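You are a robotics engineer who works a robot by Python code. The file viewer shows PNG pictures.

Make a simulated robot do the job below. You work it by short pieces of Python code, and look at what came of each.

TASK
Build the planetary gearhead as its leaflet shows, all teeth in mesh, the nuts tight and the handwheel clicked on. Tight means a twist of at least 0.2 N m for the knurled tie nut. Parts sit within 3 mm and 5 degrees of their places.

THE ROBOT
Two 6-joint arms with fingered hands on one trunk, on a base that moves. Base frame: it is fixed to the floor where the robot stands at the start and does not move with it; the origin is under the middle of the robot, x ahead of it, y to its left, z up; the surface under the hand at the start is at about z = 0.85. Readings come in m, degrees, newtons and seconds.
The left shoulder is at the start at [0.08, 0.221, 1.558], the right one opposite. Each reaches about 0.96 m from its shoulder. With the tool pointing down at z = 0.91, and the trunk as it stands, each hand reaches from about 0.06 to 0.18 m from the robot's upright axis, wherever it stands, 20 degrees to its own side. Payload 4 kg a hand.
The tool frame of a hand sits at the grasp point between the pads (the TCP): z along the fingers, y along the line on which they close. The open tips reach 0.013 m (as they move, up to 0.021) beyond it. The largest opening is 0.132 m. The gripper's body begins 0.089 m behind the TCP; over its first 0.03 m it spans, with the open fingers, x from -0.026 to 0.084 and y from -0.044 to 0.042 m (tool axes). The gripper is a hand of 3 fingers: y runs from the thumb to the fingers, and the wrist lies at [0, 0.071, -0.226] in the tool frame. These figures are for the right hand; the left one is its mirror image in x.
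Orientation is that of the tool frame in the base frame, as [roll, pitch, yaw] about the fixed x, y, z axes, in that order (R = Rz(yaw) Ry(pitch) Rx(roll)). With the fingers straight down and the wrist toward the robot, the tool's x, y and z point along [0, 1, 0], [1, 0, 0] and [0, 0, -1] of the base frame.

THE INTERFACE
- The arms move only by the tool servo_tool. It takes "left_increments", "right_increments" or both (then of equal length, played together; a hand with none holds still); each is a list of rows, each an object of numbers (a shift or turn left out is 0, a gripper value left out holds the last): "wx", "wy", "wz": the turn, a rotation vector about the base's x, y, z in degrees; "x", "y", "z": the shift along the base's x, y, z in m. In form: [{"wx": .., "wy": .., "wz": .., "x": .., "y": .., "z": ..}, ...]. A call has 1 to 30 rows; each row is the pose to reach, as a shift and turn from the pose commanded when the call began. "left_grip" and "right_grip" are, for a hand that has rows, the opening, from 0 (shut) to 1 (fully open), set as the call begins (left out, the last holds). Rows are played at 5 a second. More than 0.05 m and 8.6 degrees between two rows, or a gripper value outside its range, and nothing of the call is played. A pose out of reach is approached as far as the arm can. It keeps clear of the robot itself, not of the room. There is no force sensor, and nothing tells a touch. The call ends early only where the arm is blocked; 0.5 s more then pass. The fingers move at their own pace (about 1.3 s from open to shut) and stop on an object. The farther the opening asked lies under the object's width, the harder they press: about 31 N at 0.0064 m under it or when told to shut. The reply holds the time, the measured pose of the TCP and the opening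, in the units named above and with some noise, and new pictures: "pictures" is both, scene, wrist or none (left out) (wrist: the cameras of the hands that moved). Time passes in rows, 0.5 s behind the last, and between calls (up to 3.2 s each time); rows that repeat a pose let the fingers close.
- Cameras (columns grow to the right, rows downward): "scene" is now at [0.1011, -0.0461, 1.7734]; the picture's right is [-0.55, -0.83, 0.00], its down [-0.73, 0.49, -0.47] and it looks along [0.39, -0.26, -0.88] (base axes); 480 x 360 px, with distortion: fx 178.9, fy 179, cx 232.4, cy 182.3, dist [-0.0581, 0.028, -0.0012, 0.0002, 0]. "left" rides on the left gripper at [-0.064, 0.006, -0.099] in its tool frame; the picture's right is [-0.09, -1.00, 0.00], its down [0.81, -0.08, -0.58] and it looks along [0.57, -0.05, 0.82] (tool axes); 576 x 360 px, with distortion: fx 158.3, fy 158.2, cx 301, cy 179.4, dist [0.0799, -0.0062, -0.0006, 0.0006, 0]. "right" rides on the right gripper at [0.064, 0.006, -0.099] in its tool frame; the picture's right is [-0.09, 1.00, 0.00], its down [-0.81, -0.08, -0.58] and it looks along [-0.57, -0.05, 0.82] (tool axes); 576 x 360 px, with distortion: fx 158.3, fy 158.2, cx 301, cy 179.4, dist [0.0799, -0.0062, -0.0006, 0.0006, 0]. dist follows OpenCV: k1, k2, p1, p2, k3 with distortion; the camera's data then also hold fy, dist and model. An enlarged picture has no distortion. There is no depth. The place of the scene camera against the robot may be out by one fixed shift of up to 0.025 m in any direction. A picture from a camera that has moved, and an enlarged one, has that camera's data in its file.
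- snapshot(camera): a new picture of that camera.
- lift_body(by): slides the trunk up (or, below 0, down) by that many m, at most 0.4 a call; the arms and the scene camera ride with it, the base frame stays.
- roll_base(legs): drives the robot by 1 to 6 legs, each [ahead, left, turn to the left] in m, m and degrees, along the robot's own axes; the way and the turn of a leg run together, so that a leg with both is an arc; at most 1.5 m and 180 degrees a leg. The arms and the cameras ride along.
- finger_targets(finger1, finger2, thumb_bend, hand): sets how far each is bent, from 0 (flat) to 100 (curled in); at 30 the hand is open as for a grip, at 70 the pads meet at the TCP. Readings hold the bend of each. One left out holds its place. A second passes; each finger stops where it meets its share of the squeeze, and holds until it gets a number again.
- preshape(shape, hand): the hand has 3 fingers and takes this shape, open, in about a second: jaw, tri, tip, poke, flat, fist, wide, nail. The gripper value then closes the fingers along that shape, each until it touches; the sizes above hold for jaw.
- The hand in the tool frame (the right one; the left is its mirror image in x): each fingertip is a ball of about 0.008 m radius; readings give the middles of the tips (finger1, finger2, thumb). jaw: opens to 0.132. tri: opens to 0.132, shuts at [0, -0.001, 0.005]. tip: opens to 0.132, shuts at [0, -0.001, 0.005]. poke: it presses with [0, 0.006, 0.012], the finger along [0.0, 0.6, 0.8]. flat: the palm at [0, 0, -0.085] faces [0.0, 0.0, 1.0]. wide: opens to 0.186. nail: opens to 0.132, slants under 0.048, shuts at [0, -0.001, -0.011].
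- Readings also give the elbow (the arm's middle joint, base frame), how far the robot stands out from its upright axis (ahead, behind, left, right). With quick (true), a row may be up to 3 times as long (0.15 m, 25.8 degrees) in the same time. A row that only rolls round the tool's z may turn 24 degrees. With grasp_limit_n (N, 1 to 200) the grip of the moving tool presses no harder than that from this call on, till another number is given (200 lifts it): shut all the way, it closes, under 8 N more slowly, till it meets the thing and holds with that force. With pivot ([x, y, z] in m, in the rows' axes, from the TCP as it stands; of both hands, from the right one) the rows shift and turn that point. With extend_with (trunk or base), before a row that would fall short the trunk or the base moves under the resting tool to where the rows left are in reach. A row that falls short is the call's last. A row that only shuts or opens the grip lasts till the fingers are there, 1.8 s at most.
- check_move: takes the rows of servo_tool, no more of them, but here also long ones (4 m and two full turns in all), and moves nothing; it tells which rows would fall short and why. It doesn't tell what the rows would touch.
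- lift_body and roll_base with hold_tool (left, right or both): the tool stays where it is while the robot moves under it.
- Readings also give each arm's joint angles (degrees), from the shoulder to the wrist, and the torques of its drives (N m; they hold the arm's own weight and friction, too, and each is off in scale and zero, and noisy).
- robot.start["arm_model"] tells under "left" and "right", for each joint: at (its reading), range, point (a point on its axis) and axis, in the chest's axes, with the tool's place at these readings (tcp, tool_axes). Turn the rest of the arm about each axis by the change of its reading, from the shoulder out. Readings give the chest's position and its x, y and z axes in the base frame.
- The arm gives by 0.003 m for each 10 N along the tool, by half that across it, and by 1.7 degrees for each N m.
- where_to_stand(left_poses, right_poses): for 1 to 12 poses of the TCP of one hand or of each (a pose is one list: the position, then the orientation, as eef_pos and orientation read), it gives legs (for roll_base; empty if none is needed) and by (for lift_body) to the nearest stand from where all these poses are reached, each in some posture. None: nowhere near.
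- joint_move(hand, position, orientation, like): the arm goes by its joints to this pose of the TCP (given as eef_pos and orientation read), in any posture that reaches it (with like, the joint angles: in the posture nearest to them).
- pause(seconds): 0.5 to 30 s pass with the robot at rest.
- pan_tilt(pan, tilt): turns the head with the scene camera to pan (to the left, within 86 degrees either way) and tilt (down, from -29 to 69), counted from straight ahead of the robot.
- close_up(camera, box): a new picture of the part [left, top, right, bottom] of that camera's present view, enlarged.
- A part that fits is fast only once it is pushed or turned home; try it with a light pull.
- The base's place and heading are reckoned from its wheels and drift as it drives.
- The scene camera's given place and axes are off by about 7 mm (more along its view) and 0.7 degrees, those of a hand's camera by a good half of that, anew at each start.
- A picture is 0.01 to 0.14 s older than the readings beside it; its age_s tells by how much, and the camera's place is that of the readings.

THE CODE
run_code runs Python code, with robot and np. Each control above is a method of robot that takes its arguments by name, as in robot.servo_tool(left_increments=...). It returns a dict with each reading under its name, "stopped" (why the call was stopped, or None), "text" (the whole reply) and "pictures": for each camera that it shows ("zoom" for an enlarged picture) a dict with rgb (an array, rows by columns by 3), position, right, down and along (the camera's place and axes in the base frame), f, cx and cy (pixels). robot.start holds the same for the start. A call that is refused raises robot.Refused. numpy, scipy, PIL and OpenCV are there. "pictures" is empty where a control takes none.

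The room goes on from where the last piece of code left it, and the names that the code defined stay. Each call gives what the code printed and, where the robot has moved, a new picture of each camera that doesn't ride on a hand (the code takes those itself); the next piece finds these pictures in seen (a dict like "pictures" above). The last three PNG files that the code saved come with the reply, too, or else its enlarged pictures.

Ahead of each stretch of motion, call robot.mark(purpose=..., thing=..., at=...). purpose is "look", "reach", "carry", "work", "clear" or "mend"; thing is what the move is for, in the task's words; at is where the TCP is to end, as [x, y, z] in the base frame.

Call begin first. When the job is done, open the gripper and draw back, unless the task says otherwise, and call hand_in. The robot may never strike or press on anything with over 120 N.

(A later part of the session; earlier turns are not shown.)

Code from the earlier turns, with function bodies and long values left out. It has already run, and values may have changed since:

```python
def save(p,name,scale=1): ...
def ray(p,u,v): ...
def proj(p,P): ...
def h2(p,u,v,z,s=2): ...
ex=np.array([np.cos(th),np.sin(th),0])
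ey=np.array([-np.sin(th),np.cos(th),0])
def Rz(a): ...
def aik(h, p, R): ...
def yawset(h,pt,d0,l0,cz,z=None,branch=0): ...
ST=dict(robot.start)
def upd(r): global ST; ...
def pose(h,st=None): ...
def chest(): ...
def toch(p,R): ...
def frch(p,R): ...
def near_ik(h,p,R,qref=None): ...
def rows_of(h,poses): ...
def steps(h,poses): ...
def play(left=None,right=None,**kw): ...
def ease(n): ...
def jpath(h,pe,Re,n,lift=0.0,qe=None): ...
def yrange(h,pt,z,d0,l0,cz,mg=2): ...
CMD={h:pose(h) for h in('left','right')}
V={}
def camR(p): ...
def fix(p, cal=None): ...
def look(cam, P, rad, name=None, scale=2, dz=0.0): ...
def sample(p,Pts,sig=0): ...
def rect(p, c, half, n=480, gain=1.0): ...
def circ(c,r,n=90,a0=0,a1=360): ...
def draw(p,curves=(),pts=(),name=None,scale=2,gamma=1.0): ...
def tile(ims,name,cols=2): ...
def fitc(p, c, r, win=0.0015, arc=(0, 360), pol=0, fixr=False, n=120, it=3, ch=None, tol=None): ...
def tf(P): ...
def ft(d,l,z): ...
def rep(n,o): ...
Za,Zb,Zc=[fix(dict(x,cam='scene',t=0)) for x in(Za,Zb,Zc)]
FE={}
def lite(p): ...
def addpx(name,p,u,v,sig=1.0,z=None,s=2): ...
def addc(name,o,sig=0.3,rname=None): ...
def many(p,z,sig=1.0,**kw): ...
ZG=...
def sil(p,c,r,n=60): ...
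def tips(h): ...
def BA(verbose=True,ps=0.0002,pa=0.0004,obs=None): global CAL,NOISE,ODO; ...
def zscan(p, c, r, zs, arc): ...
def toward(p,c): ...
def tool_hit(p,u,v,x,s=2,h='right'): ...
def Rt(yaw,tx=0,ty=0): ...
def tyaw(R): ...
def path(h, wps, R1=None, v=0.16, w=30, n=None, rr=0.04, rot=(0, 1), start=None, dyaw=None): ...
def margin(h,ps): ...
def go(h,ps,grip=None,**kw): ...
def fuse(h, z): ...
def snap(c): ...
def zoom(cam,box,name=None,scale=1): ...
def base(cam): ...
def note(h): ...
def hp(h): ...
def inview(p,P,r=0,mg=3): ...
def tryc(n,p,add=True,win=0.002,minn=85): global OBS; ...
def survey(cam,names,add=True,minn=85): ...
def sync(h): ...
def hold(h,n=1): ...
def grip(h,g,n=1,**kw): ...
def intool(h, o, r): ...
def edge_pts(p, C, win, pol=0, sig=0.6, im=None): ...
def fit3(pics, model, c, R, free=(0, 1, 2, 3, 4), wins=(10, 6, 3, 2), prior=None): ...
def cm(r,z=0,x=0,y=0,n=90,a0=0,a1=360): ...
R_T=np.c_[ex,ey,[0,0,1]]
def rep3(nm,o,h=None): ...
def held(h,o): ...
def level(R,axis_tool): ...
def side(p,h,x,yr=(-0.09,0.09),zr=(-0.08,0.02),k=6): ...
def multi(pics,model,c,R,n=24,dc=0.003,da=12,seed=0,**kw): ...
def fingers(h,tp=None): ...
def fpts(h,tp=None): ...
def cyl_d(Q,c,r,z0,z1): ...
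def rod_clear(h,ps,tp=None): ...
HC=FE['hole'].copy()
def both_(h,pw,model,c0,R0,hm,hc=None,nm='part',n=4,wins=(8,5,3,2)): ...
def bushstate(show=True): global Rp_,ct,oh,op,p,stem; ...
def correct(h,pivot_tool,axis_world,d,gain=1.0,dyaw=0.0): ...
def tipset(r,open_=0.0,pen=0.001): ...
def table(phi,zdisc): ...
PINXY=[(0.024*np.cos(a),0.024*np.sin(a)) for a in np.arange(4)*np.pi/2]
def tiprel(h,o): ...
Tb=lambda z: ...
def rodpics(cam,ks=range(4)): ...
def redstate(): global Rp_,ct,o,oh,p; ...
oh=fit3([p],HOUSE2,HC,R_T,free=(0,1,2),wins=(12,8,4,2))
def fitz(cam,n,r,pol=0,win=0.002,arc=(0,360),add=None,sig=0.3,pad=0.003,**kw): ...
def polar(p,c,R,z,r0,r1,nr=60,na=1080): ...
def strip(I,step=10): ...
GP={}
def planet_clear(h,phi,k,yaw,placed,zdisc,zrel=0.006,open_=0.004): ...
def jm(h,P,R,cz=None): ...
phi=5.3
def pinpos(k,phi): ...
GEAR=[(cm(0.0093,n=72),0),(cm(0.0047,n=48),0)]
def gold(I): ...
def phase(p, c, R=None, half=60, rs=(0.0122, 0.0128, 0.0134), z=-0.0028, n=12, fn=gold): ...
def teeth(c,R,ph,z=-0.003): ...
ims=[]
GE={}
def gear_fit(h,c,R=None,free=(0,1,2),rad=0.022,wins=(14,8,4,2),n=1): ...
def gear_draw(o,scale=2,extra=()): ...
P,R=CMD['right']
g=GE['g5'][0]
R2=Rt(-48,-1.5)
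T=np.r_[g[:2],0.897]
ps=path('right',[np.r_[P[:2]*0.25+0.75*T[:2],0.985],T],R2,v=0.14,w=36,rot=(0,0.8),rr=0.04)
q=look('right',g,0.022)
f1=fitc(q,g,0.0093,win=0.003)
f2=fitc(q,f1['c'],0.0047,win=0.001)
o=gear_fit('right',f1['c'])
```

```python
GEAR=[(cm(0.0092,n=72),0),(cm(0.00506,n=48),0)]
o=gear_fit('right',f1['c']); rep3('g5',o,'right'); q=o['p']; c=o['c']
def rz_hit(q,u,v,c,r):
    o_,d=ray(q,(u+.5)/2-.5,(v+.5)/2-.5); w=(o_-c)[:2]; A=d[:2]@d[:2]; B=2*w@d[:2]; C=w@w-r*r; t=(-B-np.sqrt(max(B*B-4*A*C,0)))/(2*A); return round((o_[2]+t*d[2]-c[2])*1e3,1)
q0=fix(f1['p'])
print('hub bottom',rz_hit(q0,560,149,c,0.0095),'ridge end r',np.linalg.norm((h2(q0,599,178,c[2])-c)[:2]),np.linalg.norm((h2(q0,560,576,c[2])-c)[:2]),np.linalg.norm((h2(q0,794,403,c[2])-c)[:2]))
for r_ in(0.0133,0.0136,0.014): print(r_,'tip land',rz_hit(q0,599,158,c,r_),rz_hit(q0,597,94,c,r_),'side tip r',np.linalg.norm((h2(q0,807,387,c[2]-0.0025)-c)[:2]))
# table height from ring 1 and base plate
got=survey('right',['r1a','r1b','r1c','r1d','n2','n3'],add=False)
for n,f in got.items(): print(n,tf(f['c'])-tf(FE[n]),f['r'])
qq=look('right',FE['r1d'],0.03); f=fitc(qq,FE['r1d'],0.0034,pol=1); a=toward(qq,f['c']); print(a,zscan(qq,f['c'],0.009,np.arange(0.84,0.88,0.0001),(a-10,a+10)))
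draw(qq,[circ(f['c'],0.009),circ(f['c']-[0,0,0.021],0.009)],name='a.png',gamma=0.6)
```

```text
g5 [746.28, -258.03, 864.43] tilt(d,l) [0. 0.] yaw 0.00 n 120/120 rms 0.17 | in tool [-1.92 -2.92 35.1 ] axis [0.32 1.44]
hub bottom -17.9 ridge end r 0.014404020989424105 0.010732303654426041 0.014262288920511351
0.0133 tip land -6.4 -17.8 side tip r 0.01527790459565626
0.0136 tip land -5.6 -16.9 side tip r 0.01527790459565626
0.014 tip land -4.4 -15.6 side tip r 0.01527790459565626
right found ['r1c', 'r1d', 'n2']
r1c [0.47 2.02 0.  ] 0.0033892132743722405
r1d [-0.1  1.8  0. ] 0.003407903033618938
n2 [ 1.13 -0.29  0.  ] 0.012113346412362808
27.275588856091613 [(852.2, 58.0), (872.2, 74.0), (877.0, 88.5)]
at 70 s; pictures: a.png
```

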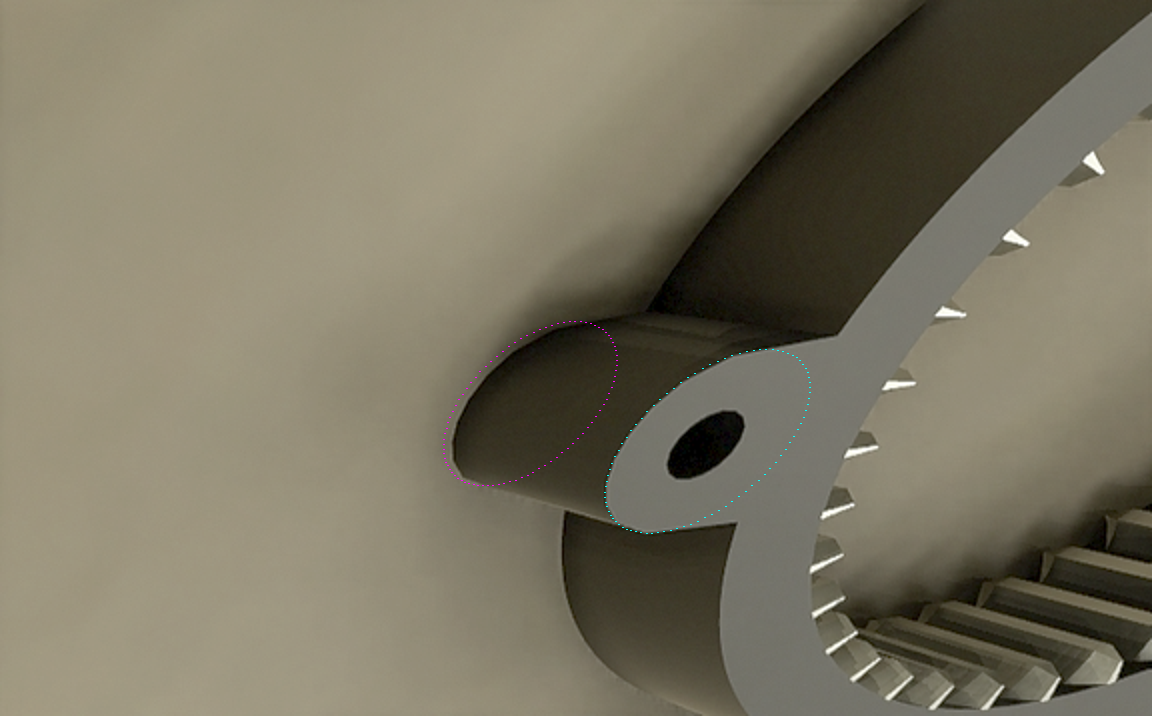

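```python
q0=q
print('hub bottom',rz_hit(q0,560,149,c,0.0095),'ridge end r',np.linalg.norm((h2(q0,599,178,c[2])-c)[:2]),np.linalg.norm((h2(q0,560,576,c[2])-c)[:2]),np.linalg.norm((h2(q0,794,403,c[2])-c)[:2]))
for r_ in(0.0133,0.0136,0.014): print(r_,'tip land',rz_hit(q0,599,158,c,r_),rz_hit(q0,597,94,c,r_),'side tip r',np.linalg.norm((h2(q0,807,387,c[2]-0.0025)-c)[:2]))
for z_ in(-0.001,0,0.001): print(z_,phase(q,c,rs=(0.0105,0.011,0.0115,0.012),z=z_,half=180,fn=lambda I:I.sum(-1)/300))
```

```text
hub bottom -13.1 ridge end r 0.012645298971936485 0.012630744449192417 0.01272482471744729
0.0133 tip land -1.3 -11.9 side tip r 0.013738196231114701
0.0136 tip land -0.5 -11.1 side tip r 0.013738196231114701
0.014 tip land 0.6 -9.9 side tip r 0.013738196231114701
-0.001 (0.7360923057380806, 0.046606294629114316)
0 (1.007240434870594, 0.05506131567144928)
0.001 (1.2739826608915992, 0.06397400687682683)
at 70 s; pictures: none, as the robot has not moved
```

```python
_phase=phase
def phase(p,c,R=None,**kw):
    a=dict(rs=(0.0116,0.012,0.0124),z=-0.001,half=55); a.update(kw); return _phase(p,c,R,**a)
print(phase(q,c))
def pick_gear(h,o,yaw,force=12,dz=0.0012):
    sync(h); R=Rt(yaw,-1.5); T=o['c']-R@np.array([0,0.0006,dz]); P=CMD[h][0]
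    r=go(h,path(h,[T+[0,0,min(0.014,(P[2]-T[2])*0.5)],T],R,v=0.05,rot=(0,0.6)))
    o=gear_fit(h,o['c']); rep3('gear',o,h); tiprel(h,o); return o
o=pick_gear('right',o,-50); gear_draw(o).save('a.png')
```

```text
(1.8283201304029162, 0.0877573264779099)
rows 5 margin (25.7, 2.3) step [0.009 1.074]
right t 71.9 pos [ 0.6245 -0.4858  0.8651] ori [178.8, -0.1, -69.0] err mm [ 2.3  0.9 -0.5] deg [ 0.01 -0.32  0.  ] open 0.0406
gear [746.25, -258.2, 864.2] tilt(d,l) [0. 0.] yaw 0.00 n 120/120 rms 0.17 | in tool [0.16 3.41 1.03] axis [0.12 1.17]
tip r 27.8 z -3.5; tip r 27.5 z -3.5; tip r 32.2 z -3.8;
at 72 s; pictures: scene, a.png
```

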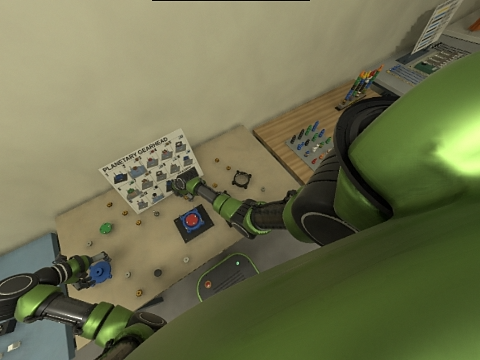

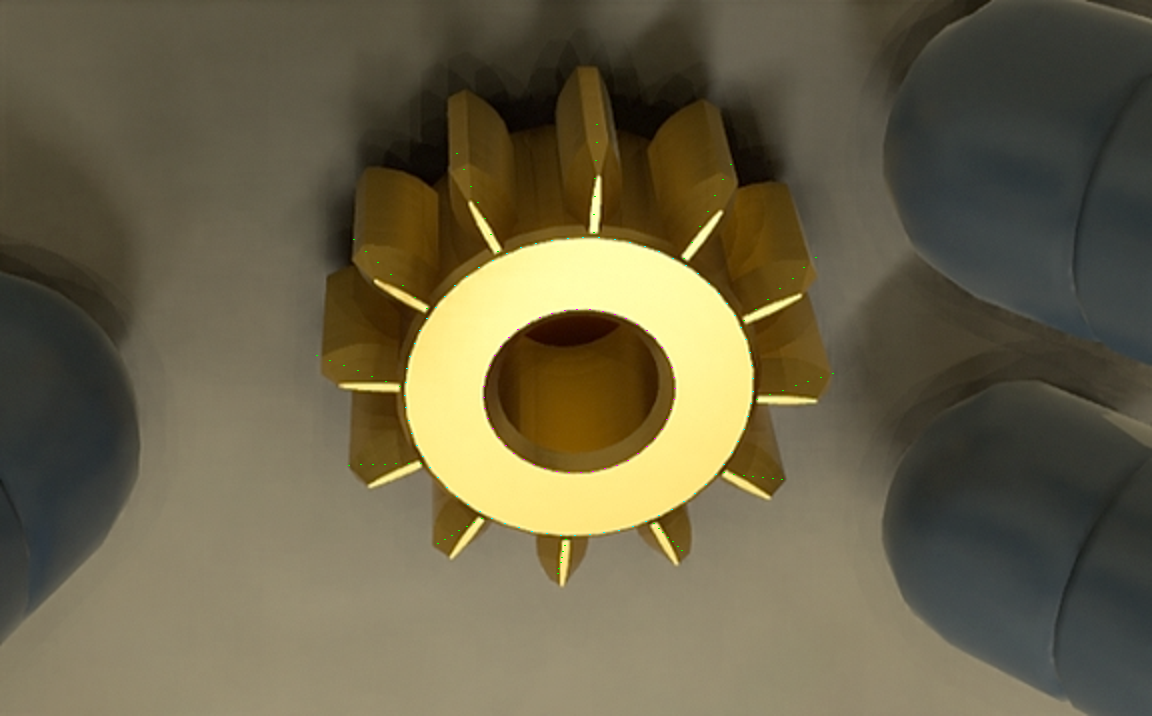

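```python
def close_on(h,o,force=12,yc=0.0006,lift=0.02):
    ct,_=held(h,o); P,R=CMD[h]; d=np.array([ct[0],ct[1]-yc,0])*0.8; T=(P+R@d,R)
    r=go(h,[T]*4,grip=0.0,grasp_limit_n=force)
    o=gear_fit(h,o['c'],free=(0,1,2,3,4)); rep3('gear',o,h); tiprel(h,o); print('phase',o['ph']); return o
o=close_on('right',o); i1=gear_draw(o,1); ct,Rp_=held('right',o)
robot.mark(purpose='carry',thing='planet gear',at=[float(x) for x in np.r_[pinpos(0,phi)[:2],0.93]])
P,R=CMD['right']; r=go('right',path('right',[P+[0,0,0.02]],v=0.05))
def inhand(h,n=3):
    global ct,Rp_
    P,R=hp(h); o=gear_fit(h,P+R@ct,R@Rp_,free=(0,1,2,3,4),n=n); rep3('gear',o,h); tiprel(h,o); print('phase',round(o['ph'],1),round(o['amp'],3)); ct,Rp_=held(h,o); return o
o=inhand('right'); tile([i1,gear_draw(o,1)],'a.png')
```

```text
rows 4 margin (27.1, 1.0) step [0.002 0.   ]
right t 73.4 pos [ 0.6205 -0.4863  0.8649] ori [178.8, 0.0, -69.1] err mm [ 0.3  1.3 -0.8] deg [ 0.11 -0.28 -0.1 ] open 0.0202
gear [744.19, -258.33, 864.24] tilt(d,l) [-0.39 -0.13] yaw -0.01 n 120/120 rms 0.16 | in tool [-0.22  0.98  0.59] axis [-0.14  1.62]
tip r 20.4 z -3.9; tip r 20.8 z -4.1; tip r 19.8 z -3.5; 
phase 27.33331383476143
rows 3 margin (25.1, 2.2) step [0.009 0.   ]
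right t 74.6 pos [ 0.6188 -0.4875  0.885 ] ori [178.7, 0.0, -69.1] err mm [-1.4  0.1 -0.7] deg [ 0.07 -0.19 -0.1 ] open 0.0197
gear [742.82, -260.91, 884.74] tilt(d,l) [-1.03 -1.13] yaw -0.02 n 120/120 rms 0.16 | in tool [0.2  1.76 0.  ] axis [0.23 2.81]
tip r 19.6 z -4.1; tip r 20.1 z -4.5; tip r 18.3 z -3.5; 
phase 27.9 0.094
at 75 s; pictures: scene, a.png
```

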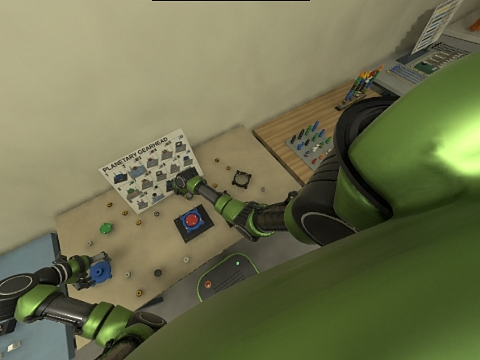

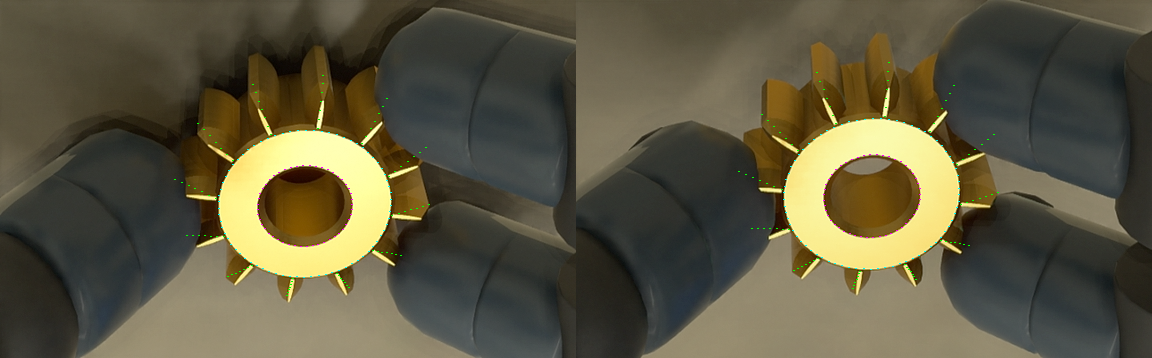

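```python
def teeth(c,R,ph,z=0):
    a=np.radians(ph+30*np.arange(12)); return np.concatenate([c+np.c_[r*np.cos(a),r*np.sin(a),0*a]@R.T for r in np.linspace(0.0097,0.0127,6)])
HOUSE2=[(cm(0.03842,0.0082,n=140),0),(cm(0.04714,0.0082,n=140),0)]
def pinmodel(phi,zt,ks=range(4)): return [(cm(0.00235,zt,0.024*np.cos(np.radians(phi+90*k)),0.024*np.sin(np.radians(phi+90*k)),n=36),0) for k in ks]
def carry_gear(h,k,yaw,ztop,phi,zclear=0.988,hover=0.004,v=0.15,w=38,via=None):
    sync(h); P,R=CMD[h]; R2=level(Rt(yaw),Rp_[:,2]); pin=pinpos(k,phi)+OFF[h]; Tb=lambda z:np.r_[pin[:2],z]-R2@ct
    wp=[np.r_[P[:2]*0.8+0.2*Tb(0)[:2],zclear]] if via is None else via
    ps=path(h,wp+[Tb(zclear+0.003),Tb(ztop+hover+0.013)],R2,v=v,w=w,rot=(0.0,0.7),rr=0.025); ps=(ps+[ps[-1]])[:30] if len(ps)<30 else ps
    print('rod clearance',rod_clear(h,ps)); return go(h,ps)
OFF={'right':-0.0012*ex+0.0005*ey,'left':np.zeros(3)}
def over_pin(h,k,model,zt,rad=0.055,show=True):
    global o,oh,dpin
    o=inhand(h,n=1); q=look(h,HC+[0,0,0.015],rad); oh=fit3([q],model,HC+OFF[h],R_T,free=(0,1,2),wins=(12,8,4,2)); rep3('house',oh)
    pin=oh['c']+(pinpos(k,phi)-HC)+[0,0,zt]; bot=o['c']-0.013*o['R'][:,2]; dpin=pin-bot
    print('gear bottom - pin top',tf(bot)-tf(pin),'hand-house',tf(hp(h)[0])-tf(oh['c']),'cmd',tf(CMD[h][0]),ST[h+'_joint torques'])
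    draw(q,oh['curves']+o['curves']+[circ(pin,0.004)],name='a.png',gamma=0.75)
r=carry_gear('right',0,-46.5,0.9232,phi)
over_pin('right',0,HOUSE2+pinmodel(phi,0.0262,[1,2,3]),0.0262)
```

```text
rod clearance 2.8
rows 12 margin (9.8, 6.1) step [0.03  0.675]
right t 77.4 pos [ 0.5173 -0.411   0.9401] ori [176.9, 0.1, -65.8] err mm [ 1.1  0.1 -0. ] deg [ 0.17  0.4  -0.31] open 0.0197
gear [621.8, -221.2, 940.5] tilt(d,l) [0.37 0.05] yaw 3.30 n 120/120 rms 0.16 | in tool [0.25 1.68 0.04] axis [0.1  2.83]
tip r 19.6 z -4.1; tip r 20.2 z -4.4; tip r 18.2 z -3.5; 
phase 4.2 0.148
house [596.93, -223.96, 895.92] tilt(d,l) [0. 0.] yaw 0.00 n 162/388 rms 0.32
gear bottom - pin top [0.89 0.53 5.38] hand-house [25.93  4.09 44.53] cmd [ 621.91 -220.68  940.12] [-0.93, 6.67, -0.78, 7.15, -0.03, 0.52, -0.14]
at 77 s; pictures: scene, a.png
```

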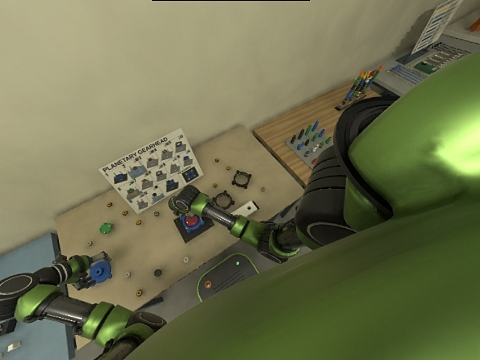

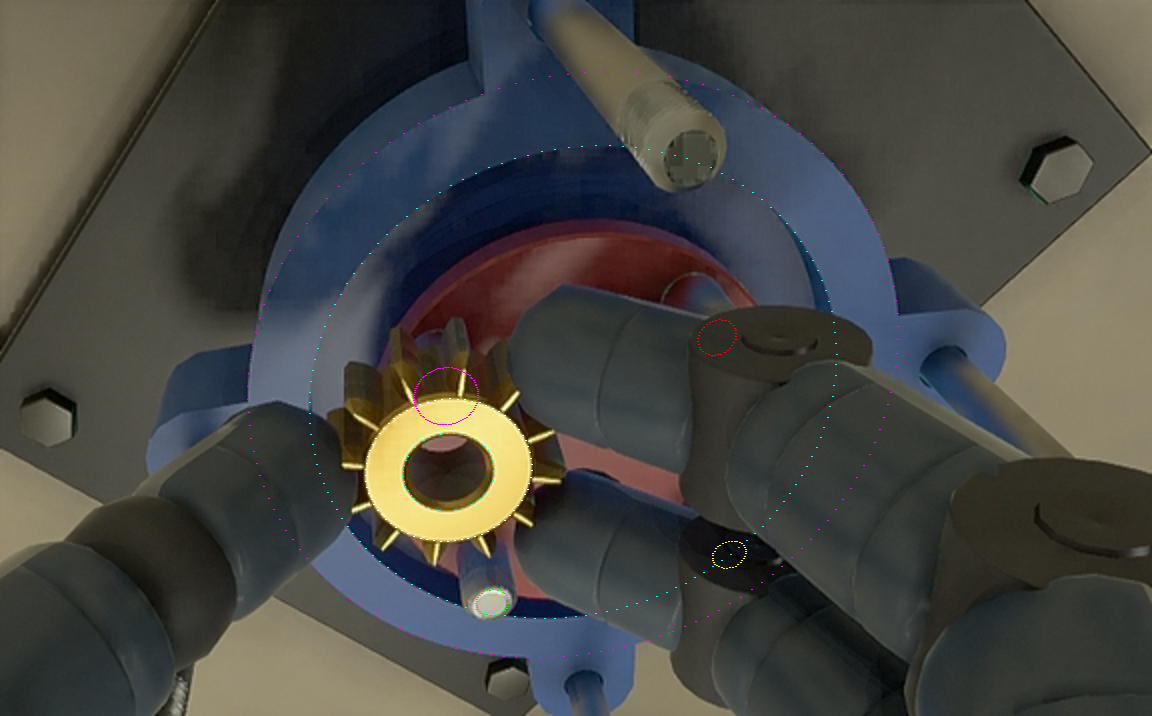

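```python
def lower(h,d,depth,step=0.003,gain=0.85):
    P,R=CMD[h]; dd=np.r_[d[:2]*gain,0]; n=max(2,int(np.ceil(depth/step))); 
    return go(h,[(P+dd+[0,0,-z],R) for z in np.r_[min(0.001,depth/4),np.linspace(0,depth,n+1)[1:]]])
r=lower('right',dpin,-dpin[2]+0.004); over_pin('right',0,HOUSE2+pinmodel(phi,0.0262,[1]),0.0262)
```

```text
rows 5 margin (10.5, 0.9) step [0.002 0.   ]
right t 78.9 pos [ 0.5171 -0.4106  0.9296] ori [176.8, 0.0, -65.7] err mm [ 1.8  0.7 -1.1] deg [ 0.04  0.45 -0.21] open 0.0196
gear [621.46, -221.45, 929.36] tilt(d,l) [ 0.52 -0.05] yaw 3.37 n 117/120 rms 0.17 | in tool [0.25 1.64 0.04] axis [0.39 2.8 ]
tip r 19.7 z -4.0; tip r 20.2 z -4.5; tip r 18.2 z -3.5; 
phase 1.8 0.041
house [596.96, -223.79, 894.45] tilt(d,l) [0. 0.] yaw 0.00 n 157/316 rms 0.31
gear bottom - pin top [ 0.49  0.15 -4.29] hand-house [25.52  3.65 34.85] cmd [ 621.16 -221.14  930.73] [-0.56, 6.9, -0.92, 7.35, -0.07, 0.55, -0.15]
at 79 s; pictures: scene, a.png
```

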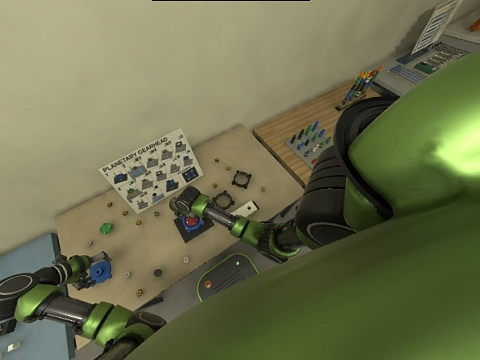

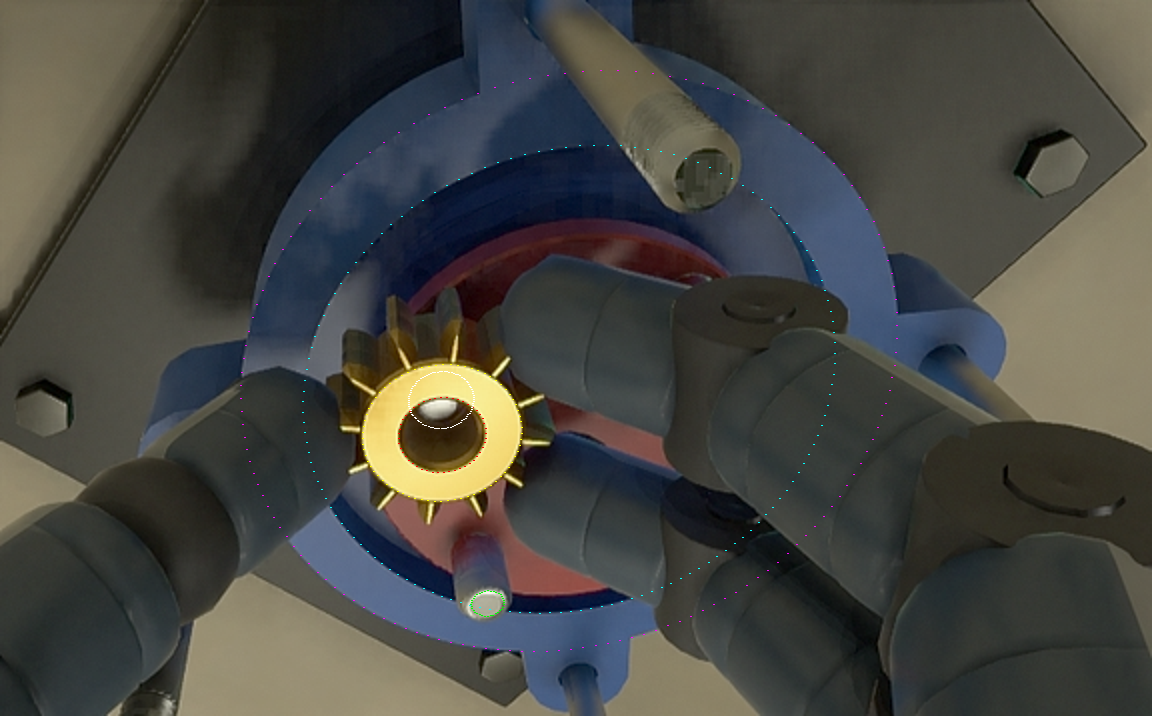

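```python
def leave_to(h,T,R2,grip=0.25,zclear=0.988,v=0.2,w=38,frac=0.8,wait=2):
    P,R=CMD[h]
    ps=[(P,R)]*wait+path(h,[np.r_[P[:2],zclear],np.r_[P[:2]*(1-frac)+frac*T[:2],zclear],T],R2,v=v,w=w,rot=(0.3,0.9),rr=0.02); ps=ps+[ps[-1]]
    print('rod clearance',rod_clear(h,ps,tipset(0.014,0.004,0.002)[0]),len(ps)); return ps
g=GE['g7'][0]; T=np.r_[g[:2],0.895]+OFF['right']; R2=Rt(-32,-1.5); print(jm('right',T-[0,0,0.03],R2),jm('right',T,R2))
ps=leave_to('right',T,R2); print(margin('right',ps))
robot.mark(purpose='reach',thing='planet gear',at=[float(T[0]),float(T[1]),0.865])
r=go('right',ps,grip=0.25)
o=gear_fit('right',g,n=4); rep3('g7',o,'right'); print(o['ph'])
sc=look('scene',HC+[0,0,0.02],0.05); tile([gear_draw(o,1),draw(sc,scale=2)],'a.png')
```

```text
(26, 85) (37, 91)
rod clearance 2.5 19
(9.4, 9.4)
rows 19 margin (9.4, 9.4) step [0.039 2.022]
right t 83.9 pos [ 0.5557 -0.7796  0.8939] ori [178.2, 0.1, -51.1] err mm [ 0.9  1.4 -1.1] deg [-0.11  0.3  -0.1 ] open 0.033
g7 [784.99, -561.01, 874.41] tilt(d,l) [0. 0.] yaw 0.00 n 37/120 rms 0.40 | in tool [ 7.72  0.71 19.99] axis [-0.11  1.78]
22.19284294421815
at 84 s; pictures: scene, a.png
```

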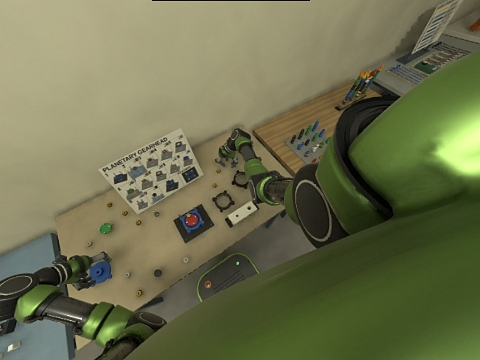

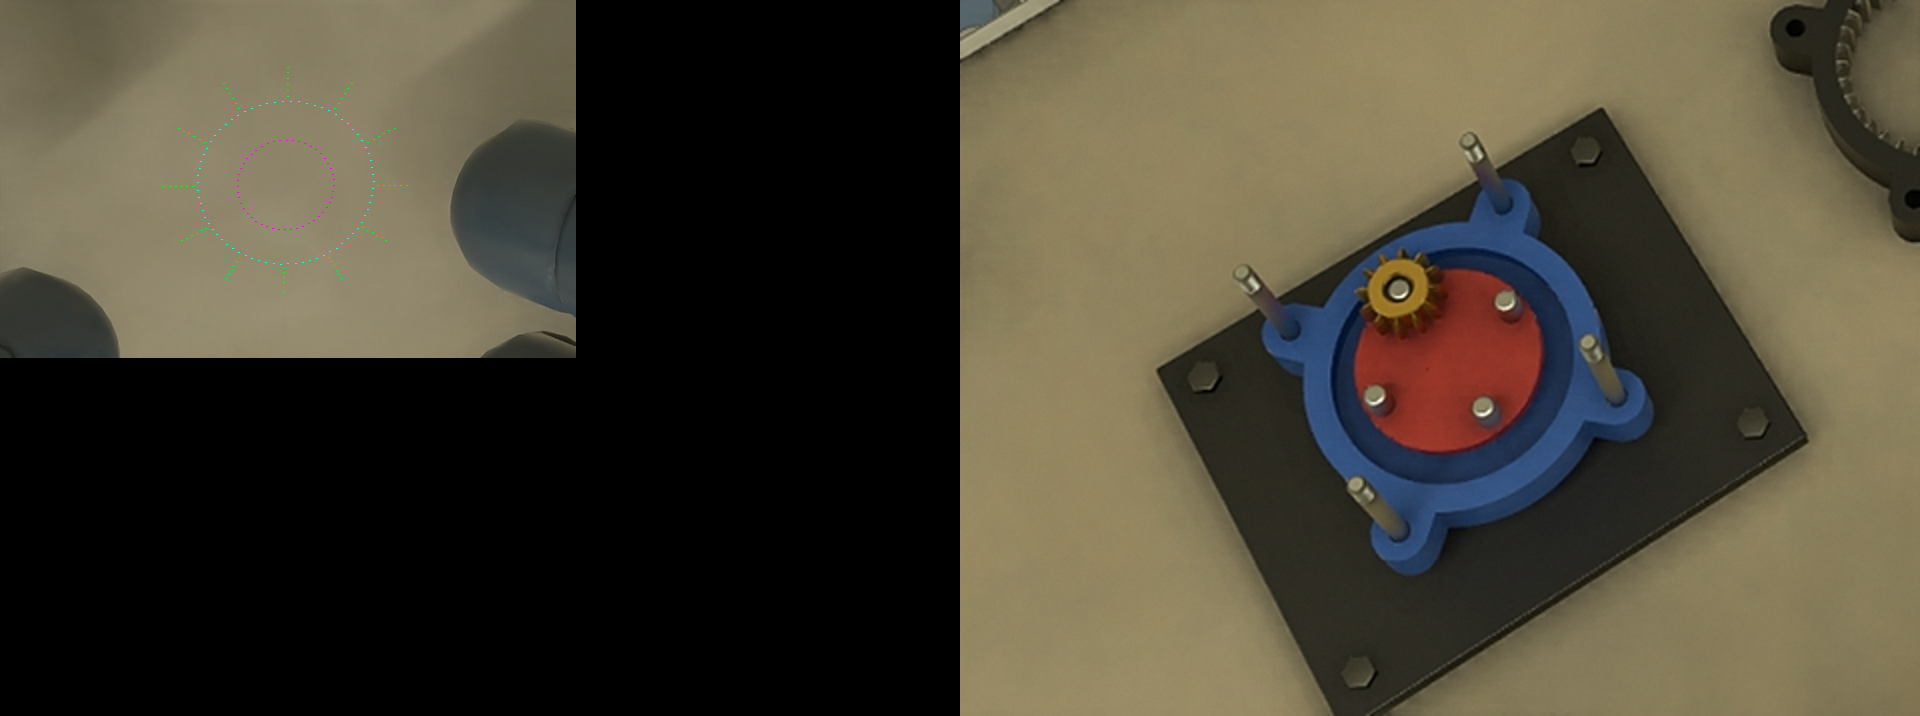

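```python
save(base('right'),'a.png',2); look('scene',g,0.15,'b.png'); print(tf(g),tf(hp('right')[0]),ST['right_fingertips'])
```

```text
[ 780.05 -558.3   864.5 ] [ 779.19 -555.8   894.38] [[0.0123, 0.024, 0.0061], [-0.0115, 0.025, 0.0058], [-0.0006, -0.0245, 0.0039]]
at 84 s; pictures: a.png, b.png
```

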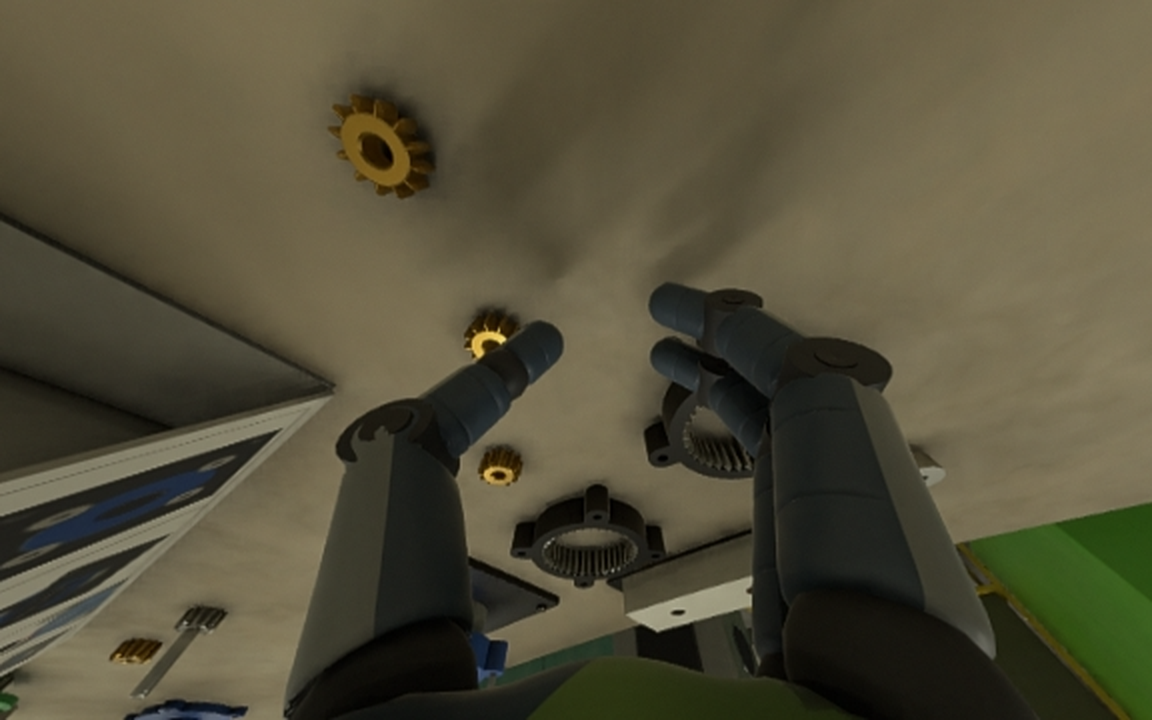

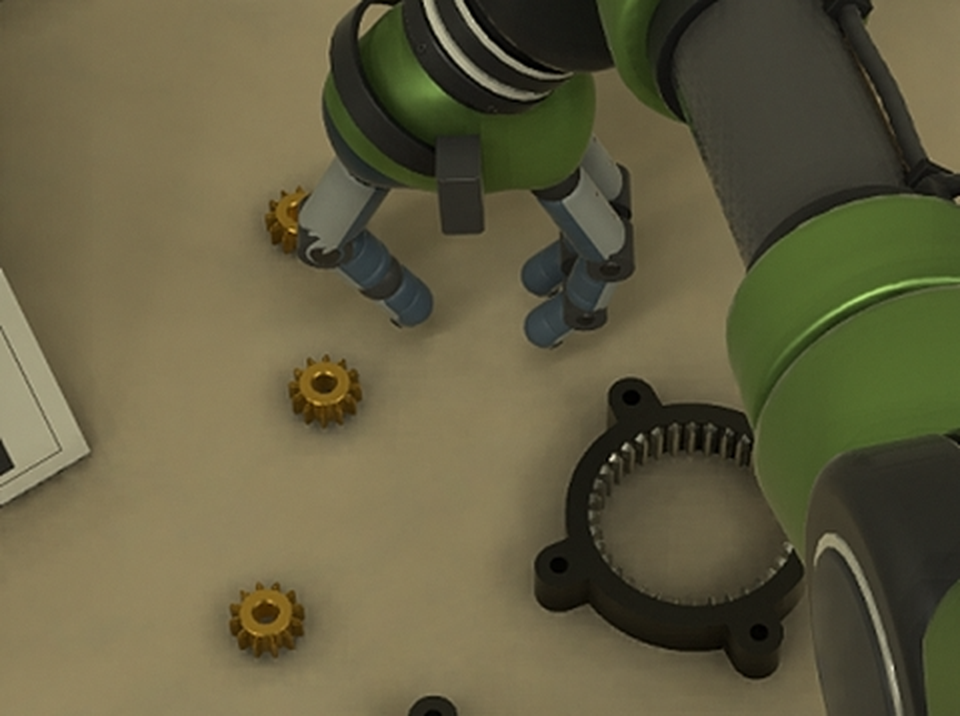

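```python
b=base('right'); sc=look('scene',g,0.15)
print('hand cam',[tf(h2(b,*uv,0.8645)) for uv in[(376,151),(490,346),(499,474)]])
print('scene',[tf(h2(sc,*uv,0.8645)) for uv in[(300,211),(324,383),(265,611)]])
print('ring2 holes',[tf(h2(sc,*uv,0.872)) for uv in[(631,397),(558,565),(759,632)]])
print({k:tf(v[0]).tolist() for k,v in GE.items()})
ims=[rect(fix(x),g+0.03*ey,0.12,500) for x in(Zc,V['s1_g8'],GP['g7'][0],sc)]
tile(ims,'a.png')
```

```text
hand cam [array([ 867.71, -529.88,  864.5 ]), array([ 795.85, -500.14,  864.5 ]), array([ 725.08, -429.61,  864.5 ])]
scene [array([ 867.73, -531.1 ,  864.5 ]), array([ 795.45, -497.73,  864.5 ]), array([ 724.77, -429.49,  864.5 ])]
ring2 holes [array([ 723.08, -587.9 ,  872.  ]), array([ 678.97, -525.75,  872.  ]), array([ 616.97, -570.48,  872.  ])]
{'g1': [941.93, 121.14, 864.5], 'g2': [846.85, 62.88, 864.5], 'g3': [755.97, 19.92, 864.5], 'g4': [447.55, 130.39, 864.5], 'g5': [745.96, -260.37, 864.5], 'g6': [723.89, -429.29, 864.5], 'g7': [780.05, -558.3, 864.5], 'g8': [867.1, -530.8, 864.5]}
at 84 s; pictures: a.png
```

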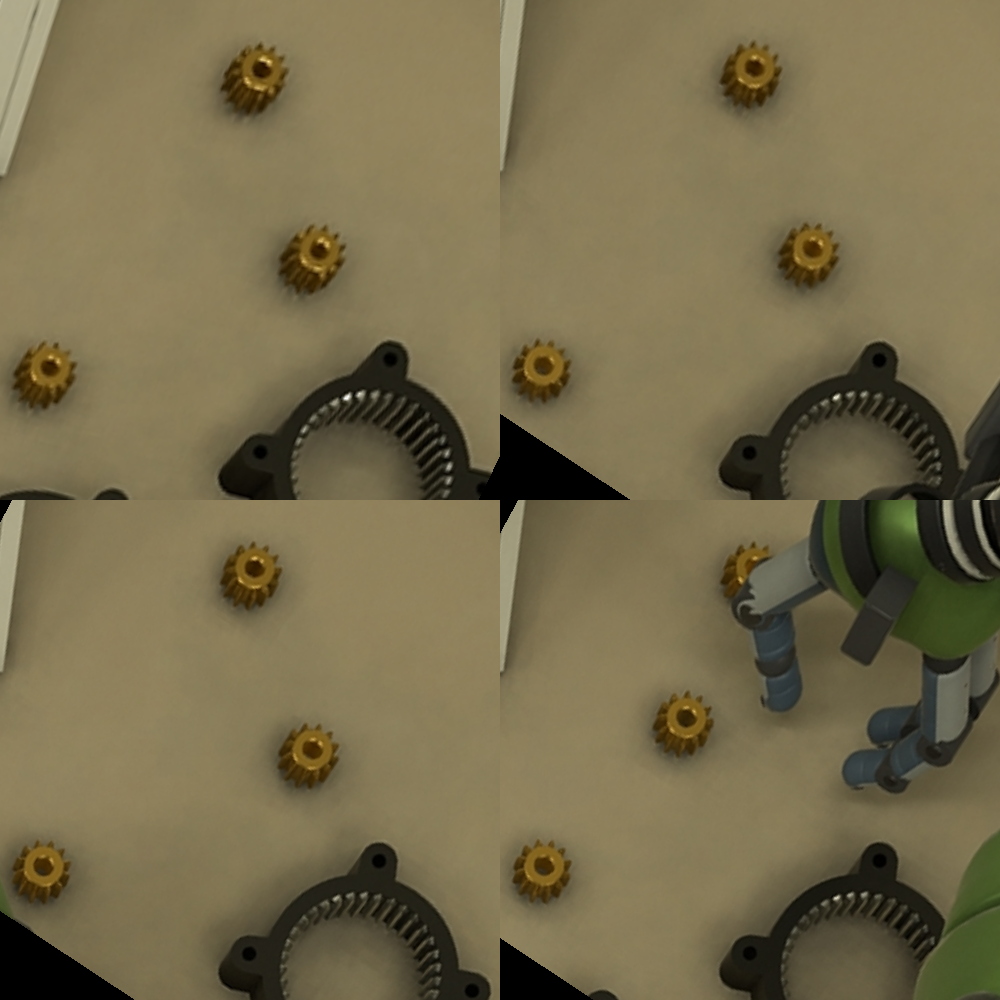

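```python
def scene_gear(c):
    q=look('scene',c,0.02); f=fitc(q,c,0.0092,pol=0,win=0.003,fixr=True); ph=phase(q,f['c']); rep('gear',f); print('phase',np.round(ph,2)); return f['c'],ph[0]
GE['g7']=scene_gear(ft(795.45,-497.7,864.5)); g,ph=GE['g7']
def stable_yaw(ph,near): return near+((ph-15-near+15)%30-15)
yaw=stable_yaw(ph,-36); print(yaw); R2=Rt(yaw,-1.5); T=np.r_[g[:2],0.893]+OFF['right']*0.5-0.001*ey
robot.mark(purpose='reach',thing='planet gear',at=[float(T[0]),float(T[1]),0.865])
ps=path('right',[T],R2,v=0.1); r=go('right',ps+[ps[-1]],grip=0.31)
o=gear_fit('right',g,n=4); rep3('g7',o,'right'); print(o['ph']); gear_draw(o,1).save('a.png')
```

```text
gear ([794.94, -497.37, 864.5], 'r 9.20', 94, 'rms 0.205')
phase [25.47  0.09]
-49.52574982820461
rows 6 margin (38.3, 6.2) step [0.016 4.674]
right t 85.7 pos [ 0.5893 -0.7286  0.8928] ori [178.3, 0.2, -68.6] err mm [ 0.4  1.  -0.2] deg [ 0.11  0.26 -0.07] open 0.0401
g7 [795.24, -496.85, 864.07] tilt(d,l) [0. 0.] yaw 0.00 n 119/120 rms 0.17 | in tool [ 0.77 -2.13 28.7 ] axis [-0.14  1.71]
25.12300147600149
at 86 s; pictures: scene, a.png
```

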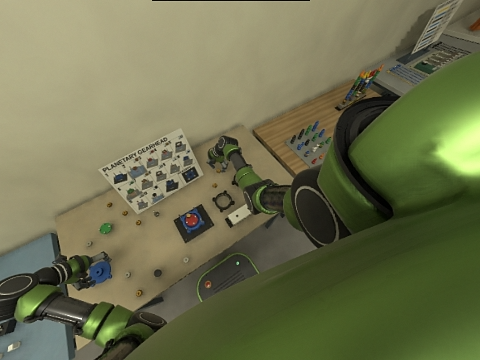

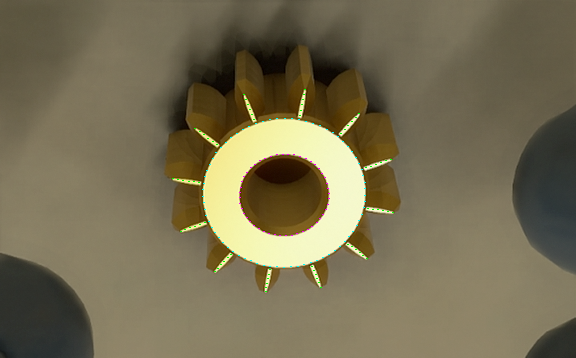

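```python
def scene_carrier(phi,zt,name=None):
    q=look('scene',HC+[0,0,zt],0.03); of=fit3([q],[(cm(0.00235,0,x,y,n=24),-1) for x,y in PINXY],HC+[0,0,zt],Rz(np.radians(phi))@R_T,free=(0,1,5),wins=(8,4,2,2)); rep3('carrier',of)
    ph=float(np.degrees(np.arctan2(of['R'][:,0]@ey,of['R'][:,0]@ex)))
    if name: draw(q,of['curves'],name=name)
    return ph,of,q
phi,of,q=scene_carrier(phi,0.0262)
c0=of['c']+of['R']@np.array([0.024,0,0.0008]); f=fitc(q,c0,0.0092,win=0.001,fixr=True); rep('g',f); print('planet phase',phase(q,f['c'],half=40),'wanted',(15-2*phi)%30)
o=pick_gear('right',o,stable_yaw(o['ph'],-49)); o=close_on('right',o); ct,Rp_=held('right',o); gear_draw(o,1).save('a.png')
```

```text
carrier [597.39, -224.44, 923.19] tilt(d,l) [0. 0.] yaw 5.28 n 45/96 rms 0.29
g ([622.42, -221.88, 923.99], 'r 9.20', 105, 'rms 0.162')
planet phase (29.076099718081753, 0.1803126794666316) wanted 4.440482906901014
rows 4 margin (35.1, 2.9) step [0.009 0.23 ]
right t 86.9 pos [ 0.5916 -0.7298  0.8661] ori [178.5, 0.3, -69.1] err mm [ 0.9 -1.3  0.8] deg [ 0.28  0.11 -0.22] open 0.0401
gear [795.11, -496.88, 864.71] tilt(d,l) [0. 0.] yaw 0.00 n 119/120 rms 0.17 | in tool [-1.17  0.51  1.3 ] axis [-0.33  1.4 ]
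tip r 30.0 z -4.1; tip r 30.7 z -3.7; tip r 30.9 z -4.0; 
rows 4 margin (35.4, 0.6) step [0.001 0.   ]
right t 88.5 pos [ 0.5915 -0.7294  0.8657] ori [178.5, 0.3, -69.1] err mm [ 1.  -1.8  0.4] deg [ 0.28  0.11 -0.22] open 0.0188
gear [796.23, -497.67, 864.96] tilt(d,l) [-0.22 -1.04] yaw 0.01 n 120/120 rms 0.14 | in tool [0.34 0.57 0.42] axis [0.34 2.27]
tip r 19.7 z -3.8; tip r 20.2 z -4.2; tip r 20.0 z -3.5; 
phase 27.609395089526426
at 89 s; pictures: scene, a.png
```

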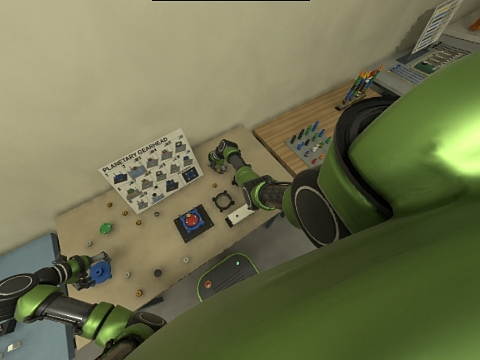

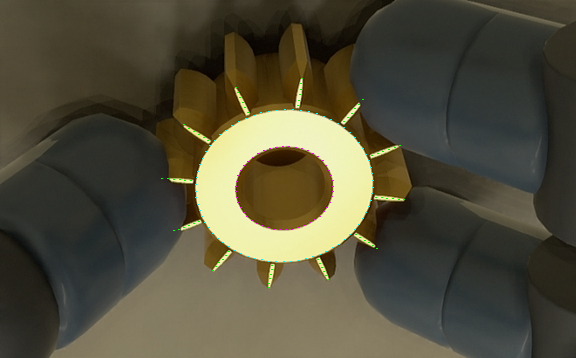

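```python
def via(h,k,zc=0.988):
    P=hp(h)[0]; T=pinpos(k,phi); return [P+[0,0,0.025],np.r_[P[:2]*0.6+0.4*T[:2],zc]]
robot.mark(purpose='carry',thing='planet gear',at=[float(x) for x in np.r_[pinpos(1,phi)[:2],0.93]])
r=carry_gear('right',1,-41,0.9232,phi,via=via('right',1),v=0.18)
over_pin('right',1,HOUSE2+pinmodel(phi,0.0262,[0,3]),0.0262)
```

```text
rod clearance 10.8
rows 18 margin (10.8, 8.4) step [0.035 1.019]
right t 92.5 pos [ 0.4977 -0.3814  0.9404] ori [177.7, -1.0, -59.8] err mm [ 0.3  1.1 -0.2] deg [-0.58 -0.31  0.19] open 0.0187
gear [594.95, -199.21, 939.31] tilt(d,l) [-1.11  0.68] yaw 9.33 n 120/120 rms 0.17 | in tool [0.32 0.29 0.57] axis [-0.37  2.48]
tip r 19.9 z -3.7; tip r 20.4 z -3.9; tip r 19.7 z -3.4; 
phase 6.5 0.122
house [596.82, -224.09, 896.21] tilt(d,l) [0. 0.] yaw 0.00 n 205/352 rms 0.26
gear bottom - pin top [0.59 0.83 3.9 ] hand-house [-1.92 25.34 43.65] cmd [ 594.8 -199.7  940.6] [1.1, 6.42, -0.78, 7.59, 0.09, 0.58, -0.19]
at 93 s; pictures: scene, a.png
```

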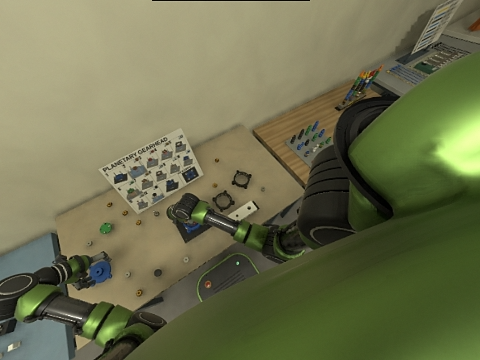

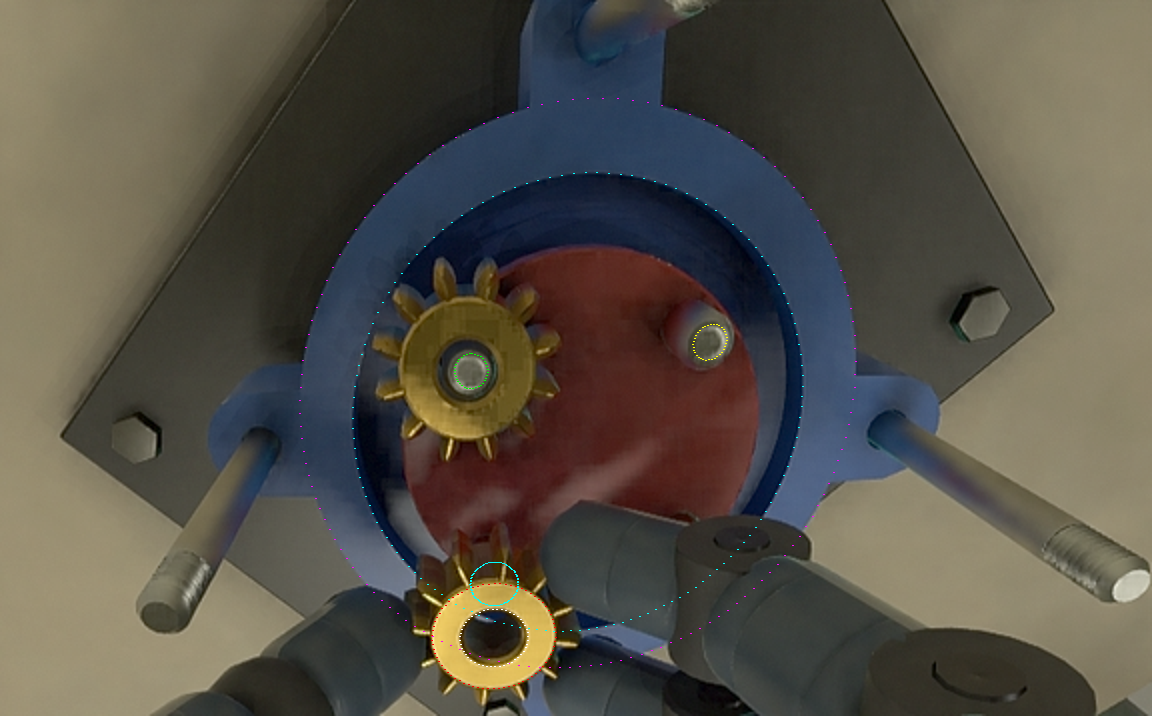

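```python
r=lower('right',dpin,-dpin[2]+0.005); over_pin('right',1,HOUSE2+pinmodel(phi,0.0262,[0,3]),0.0262)
GE['g6']=scene_gear(GE['g6'][0])
```

```text
rows 4 margin (12.5, 1.1) step [0.003 0.   ]
right t 93.7 pos [ 0.4963 -0.3818  0.932 ] ori [177.7, -1.0, -59.8] err mm [-0.4  1.2  0.3] deg [-0.58 -0.31  0.19] open 0.0187
gear [593.83, -199.54, 931.48] tilt(d,l) [-2.03  1.36] yaw 9.27 n 117/120 rms 0.18 | in tool [0.3  0.33 0.56] axis [-1.48  2.54]
tip r 19.8 z -4.0; tip r 20.4 z -3.6; tip r 19.7 z -3.4; 
phase 6.2 0.114
house [596.59, -224.33, 895.59] tilt(d,l) [0. 0.] yaw 0.00 n 205/352 rms 0.30
gear bottom - pin top [-0.09  0.59 -3.29] hand-house [-2.76 25.26 36.44] cmd [ 594.29 -200.4   931.7 ] [-1.49, 6.24, -0.91, 7.28, 0.14, 0.55, -0.09]
gear ([723.86, -429.33, 864.5], 'r 9.20', 95, 'rms 0.206')
phase [11.58  0.08]
at 94 s; pictures: scene, a.png
```

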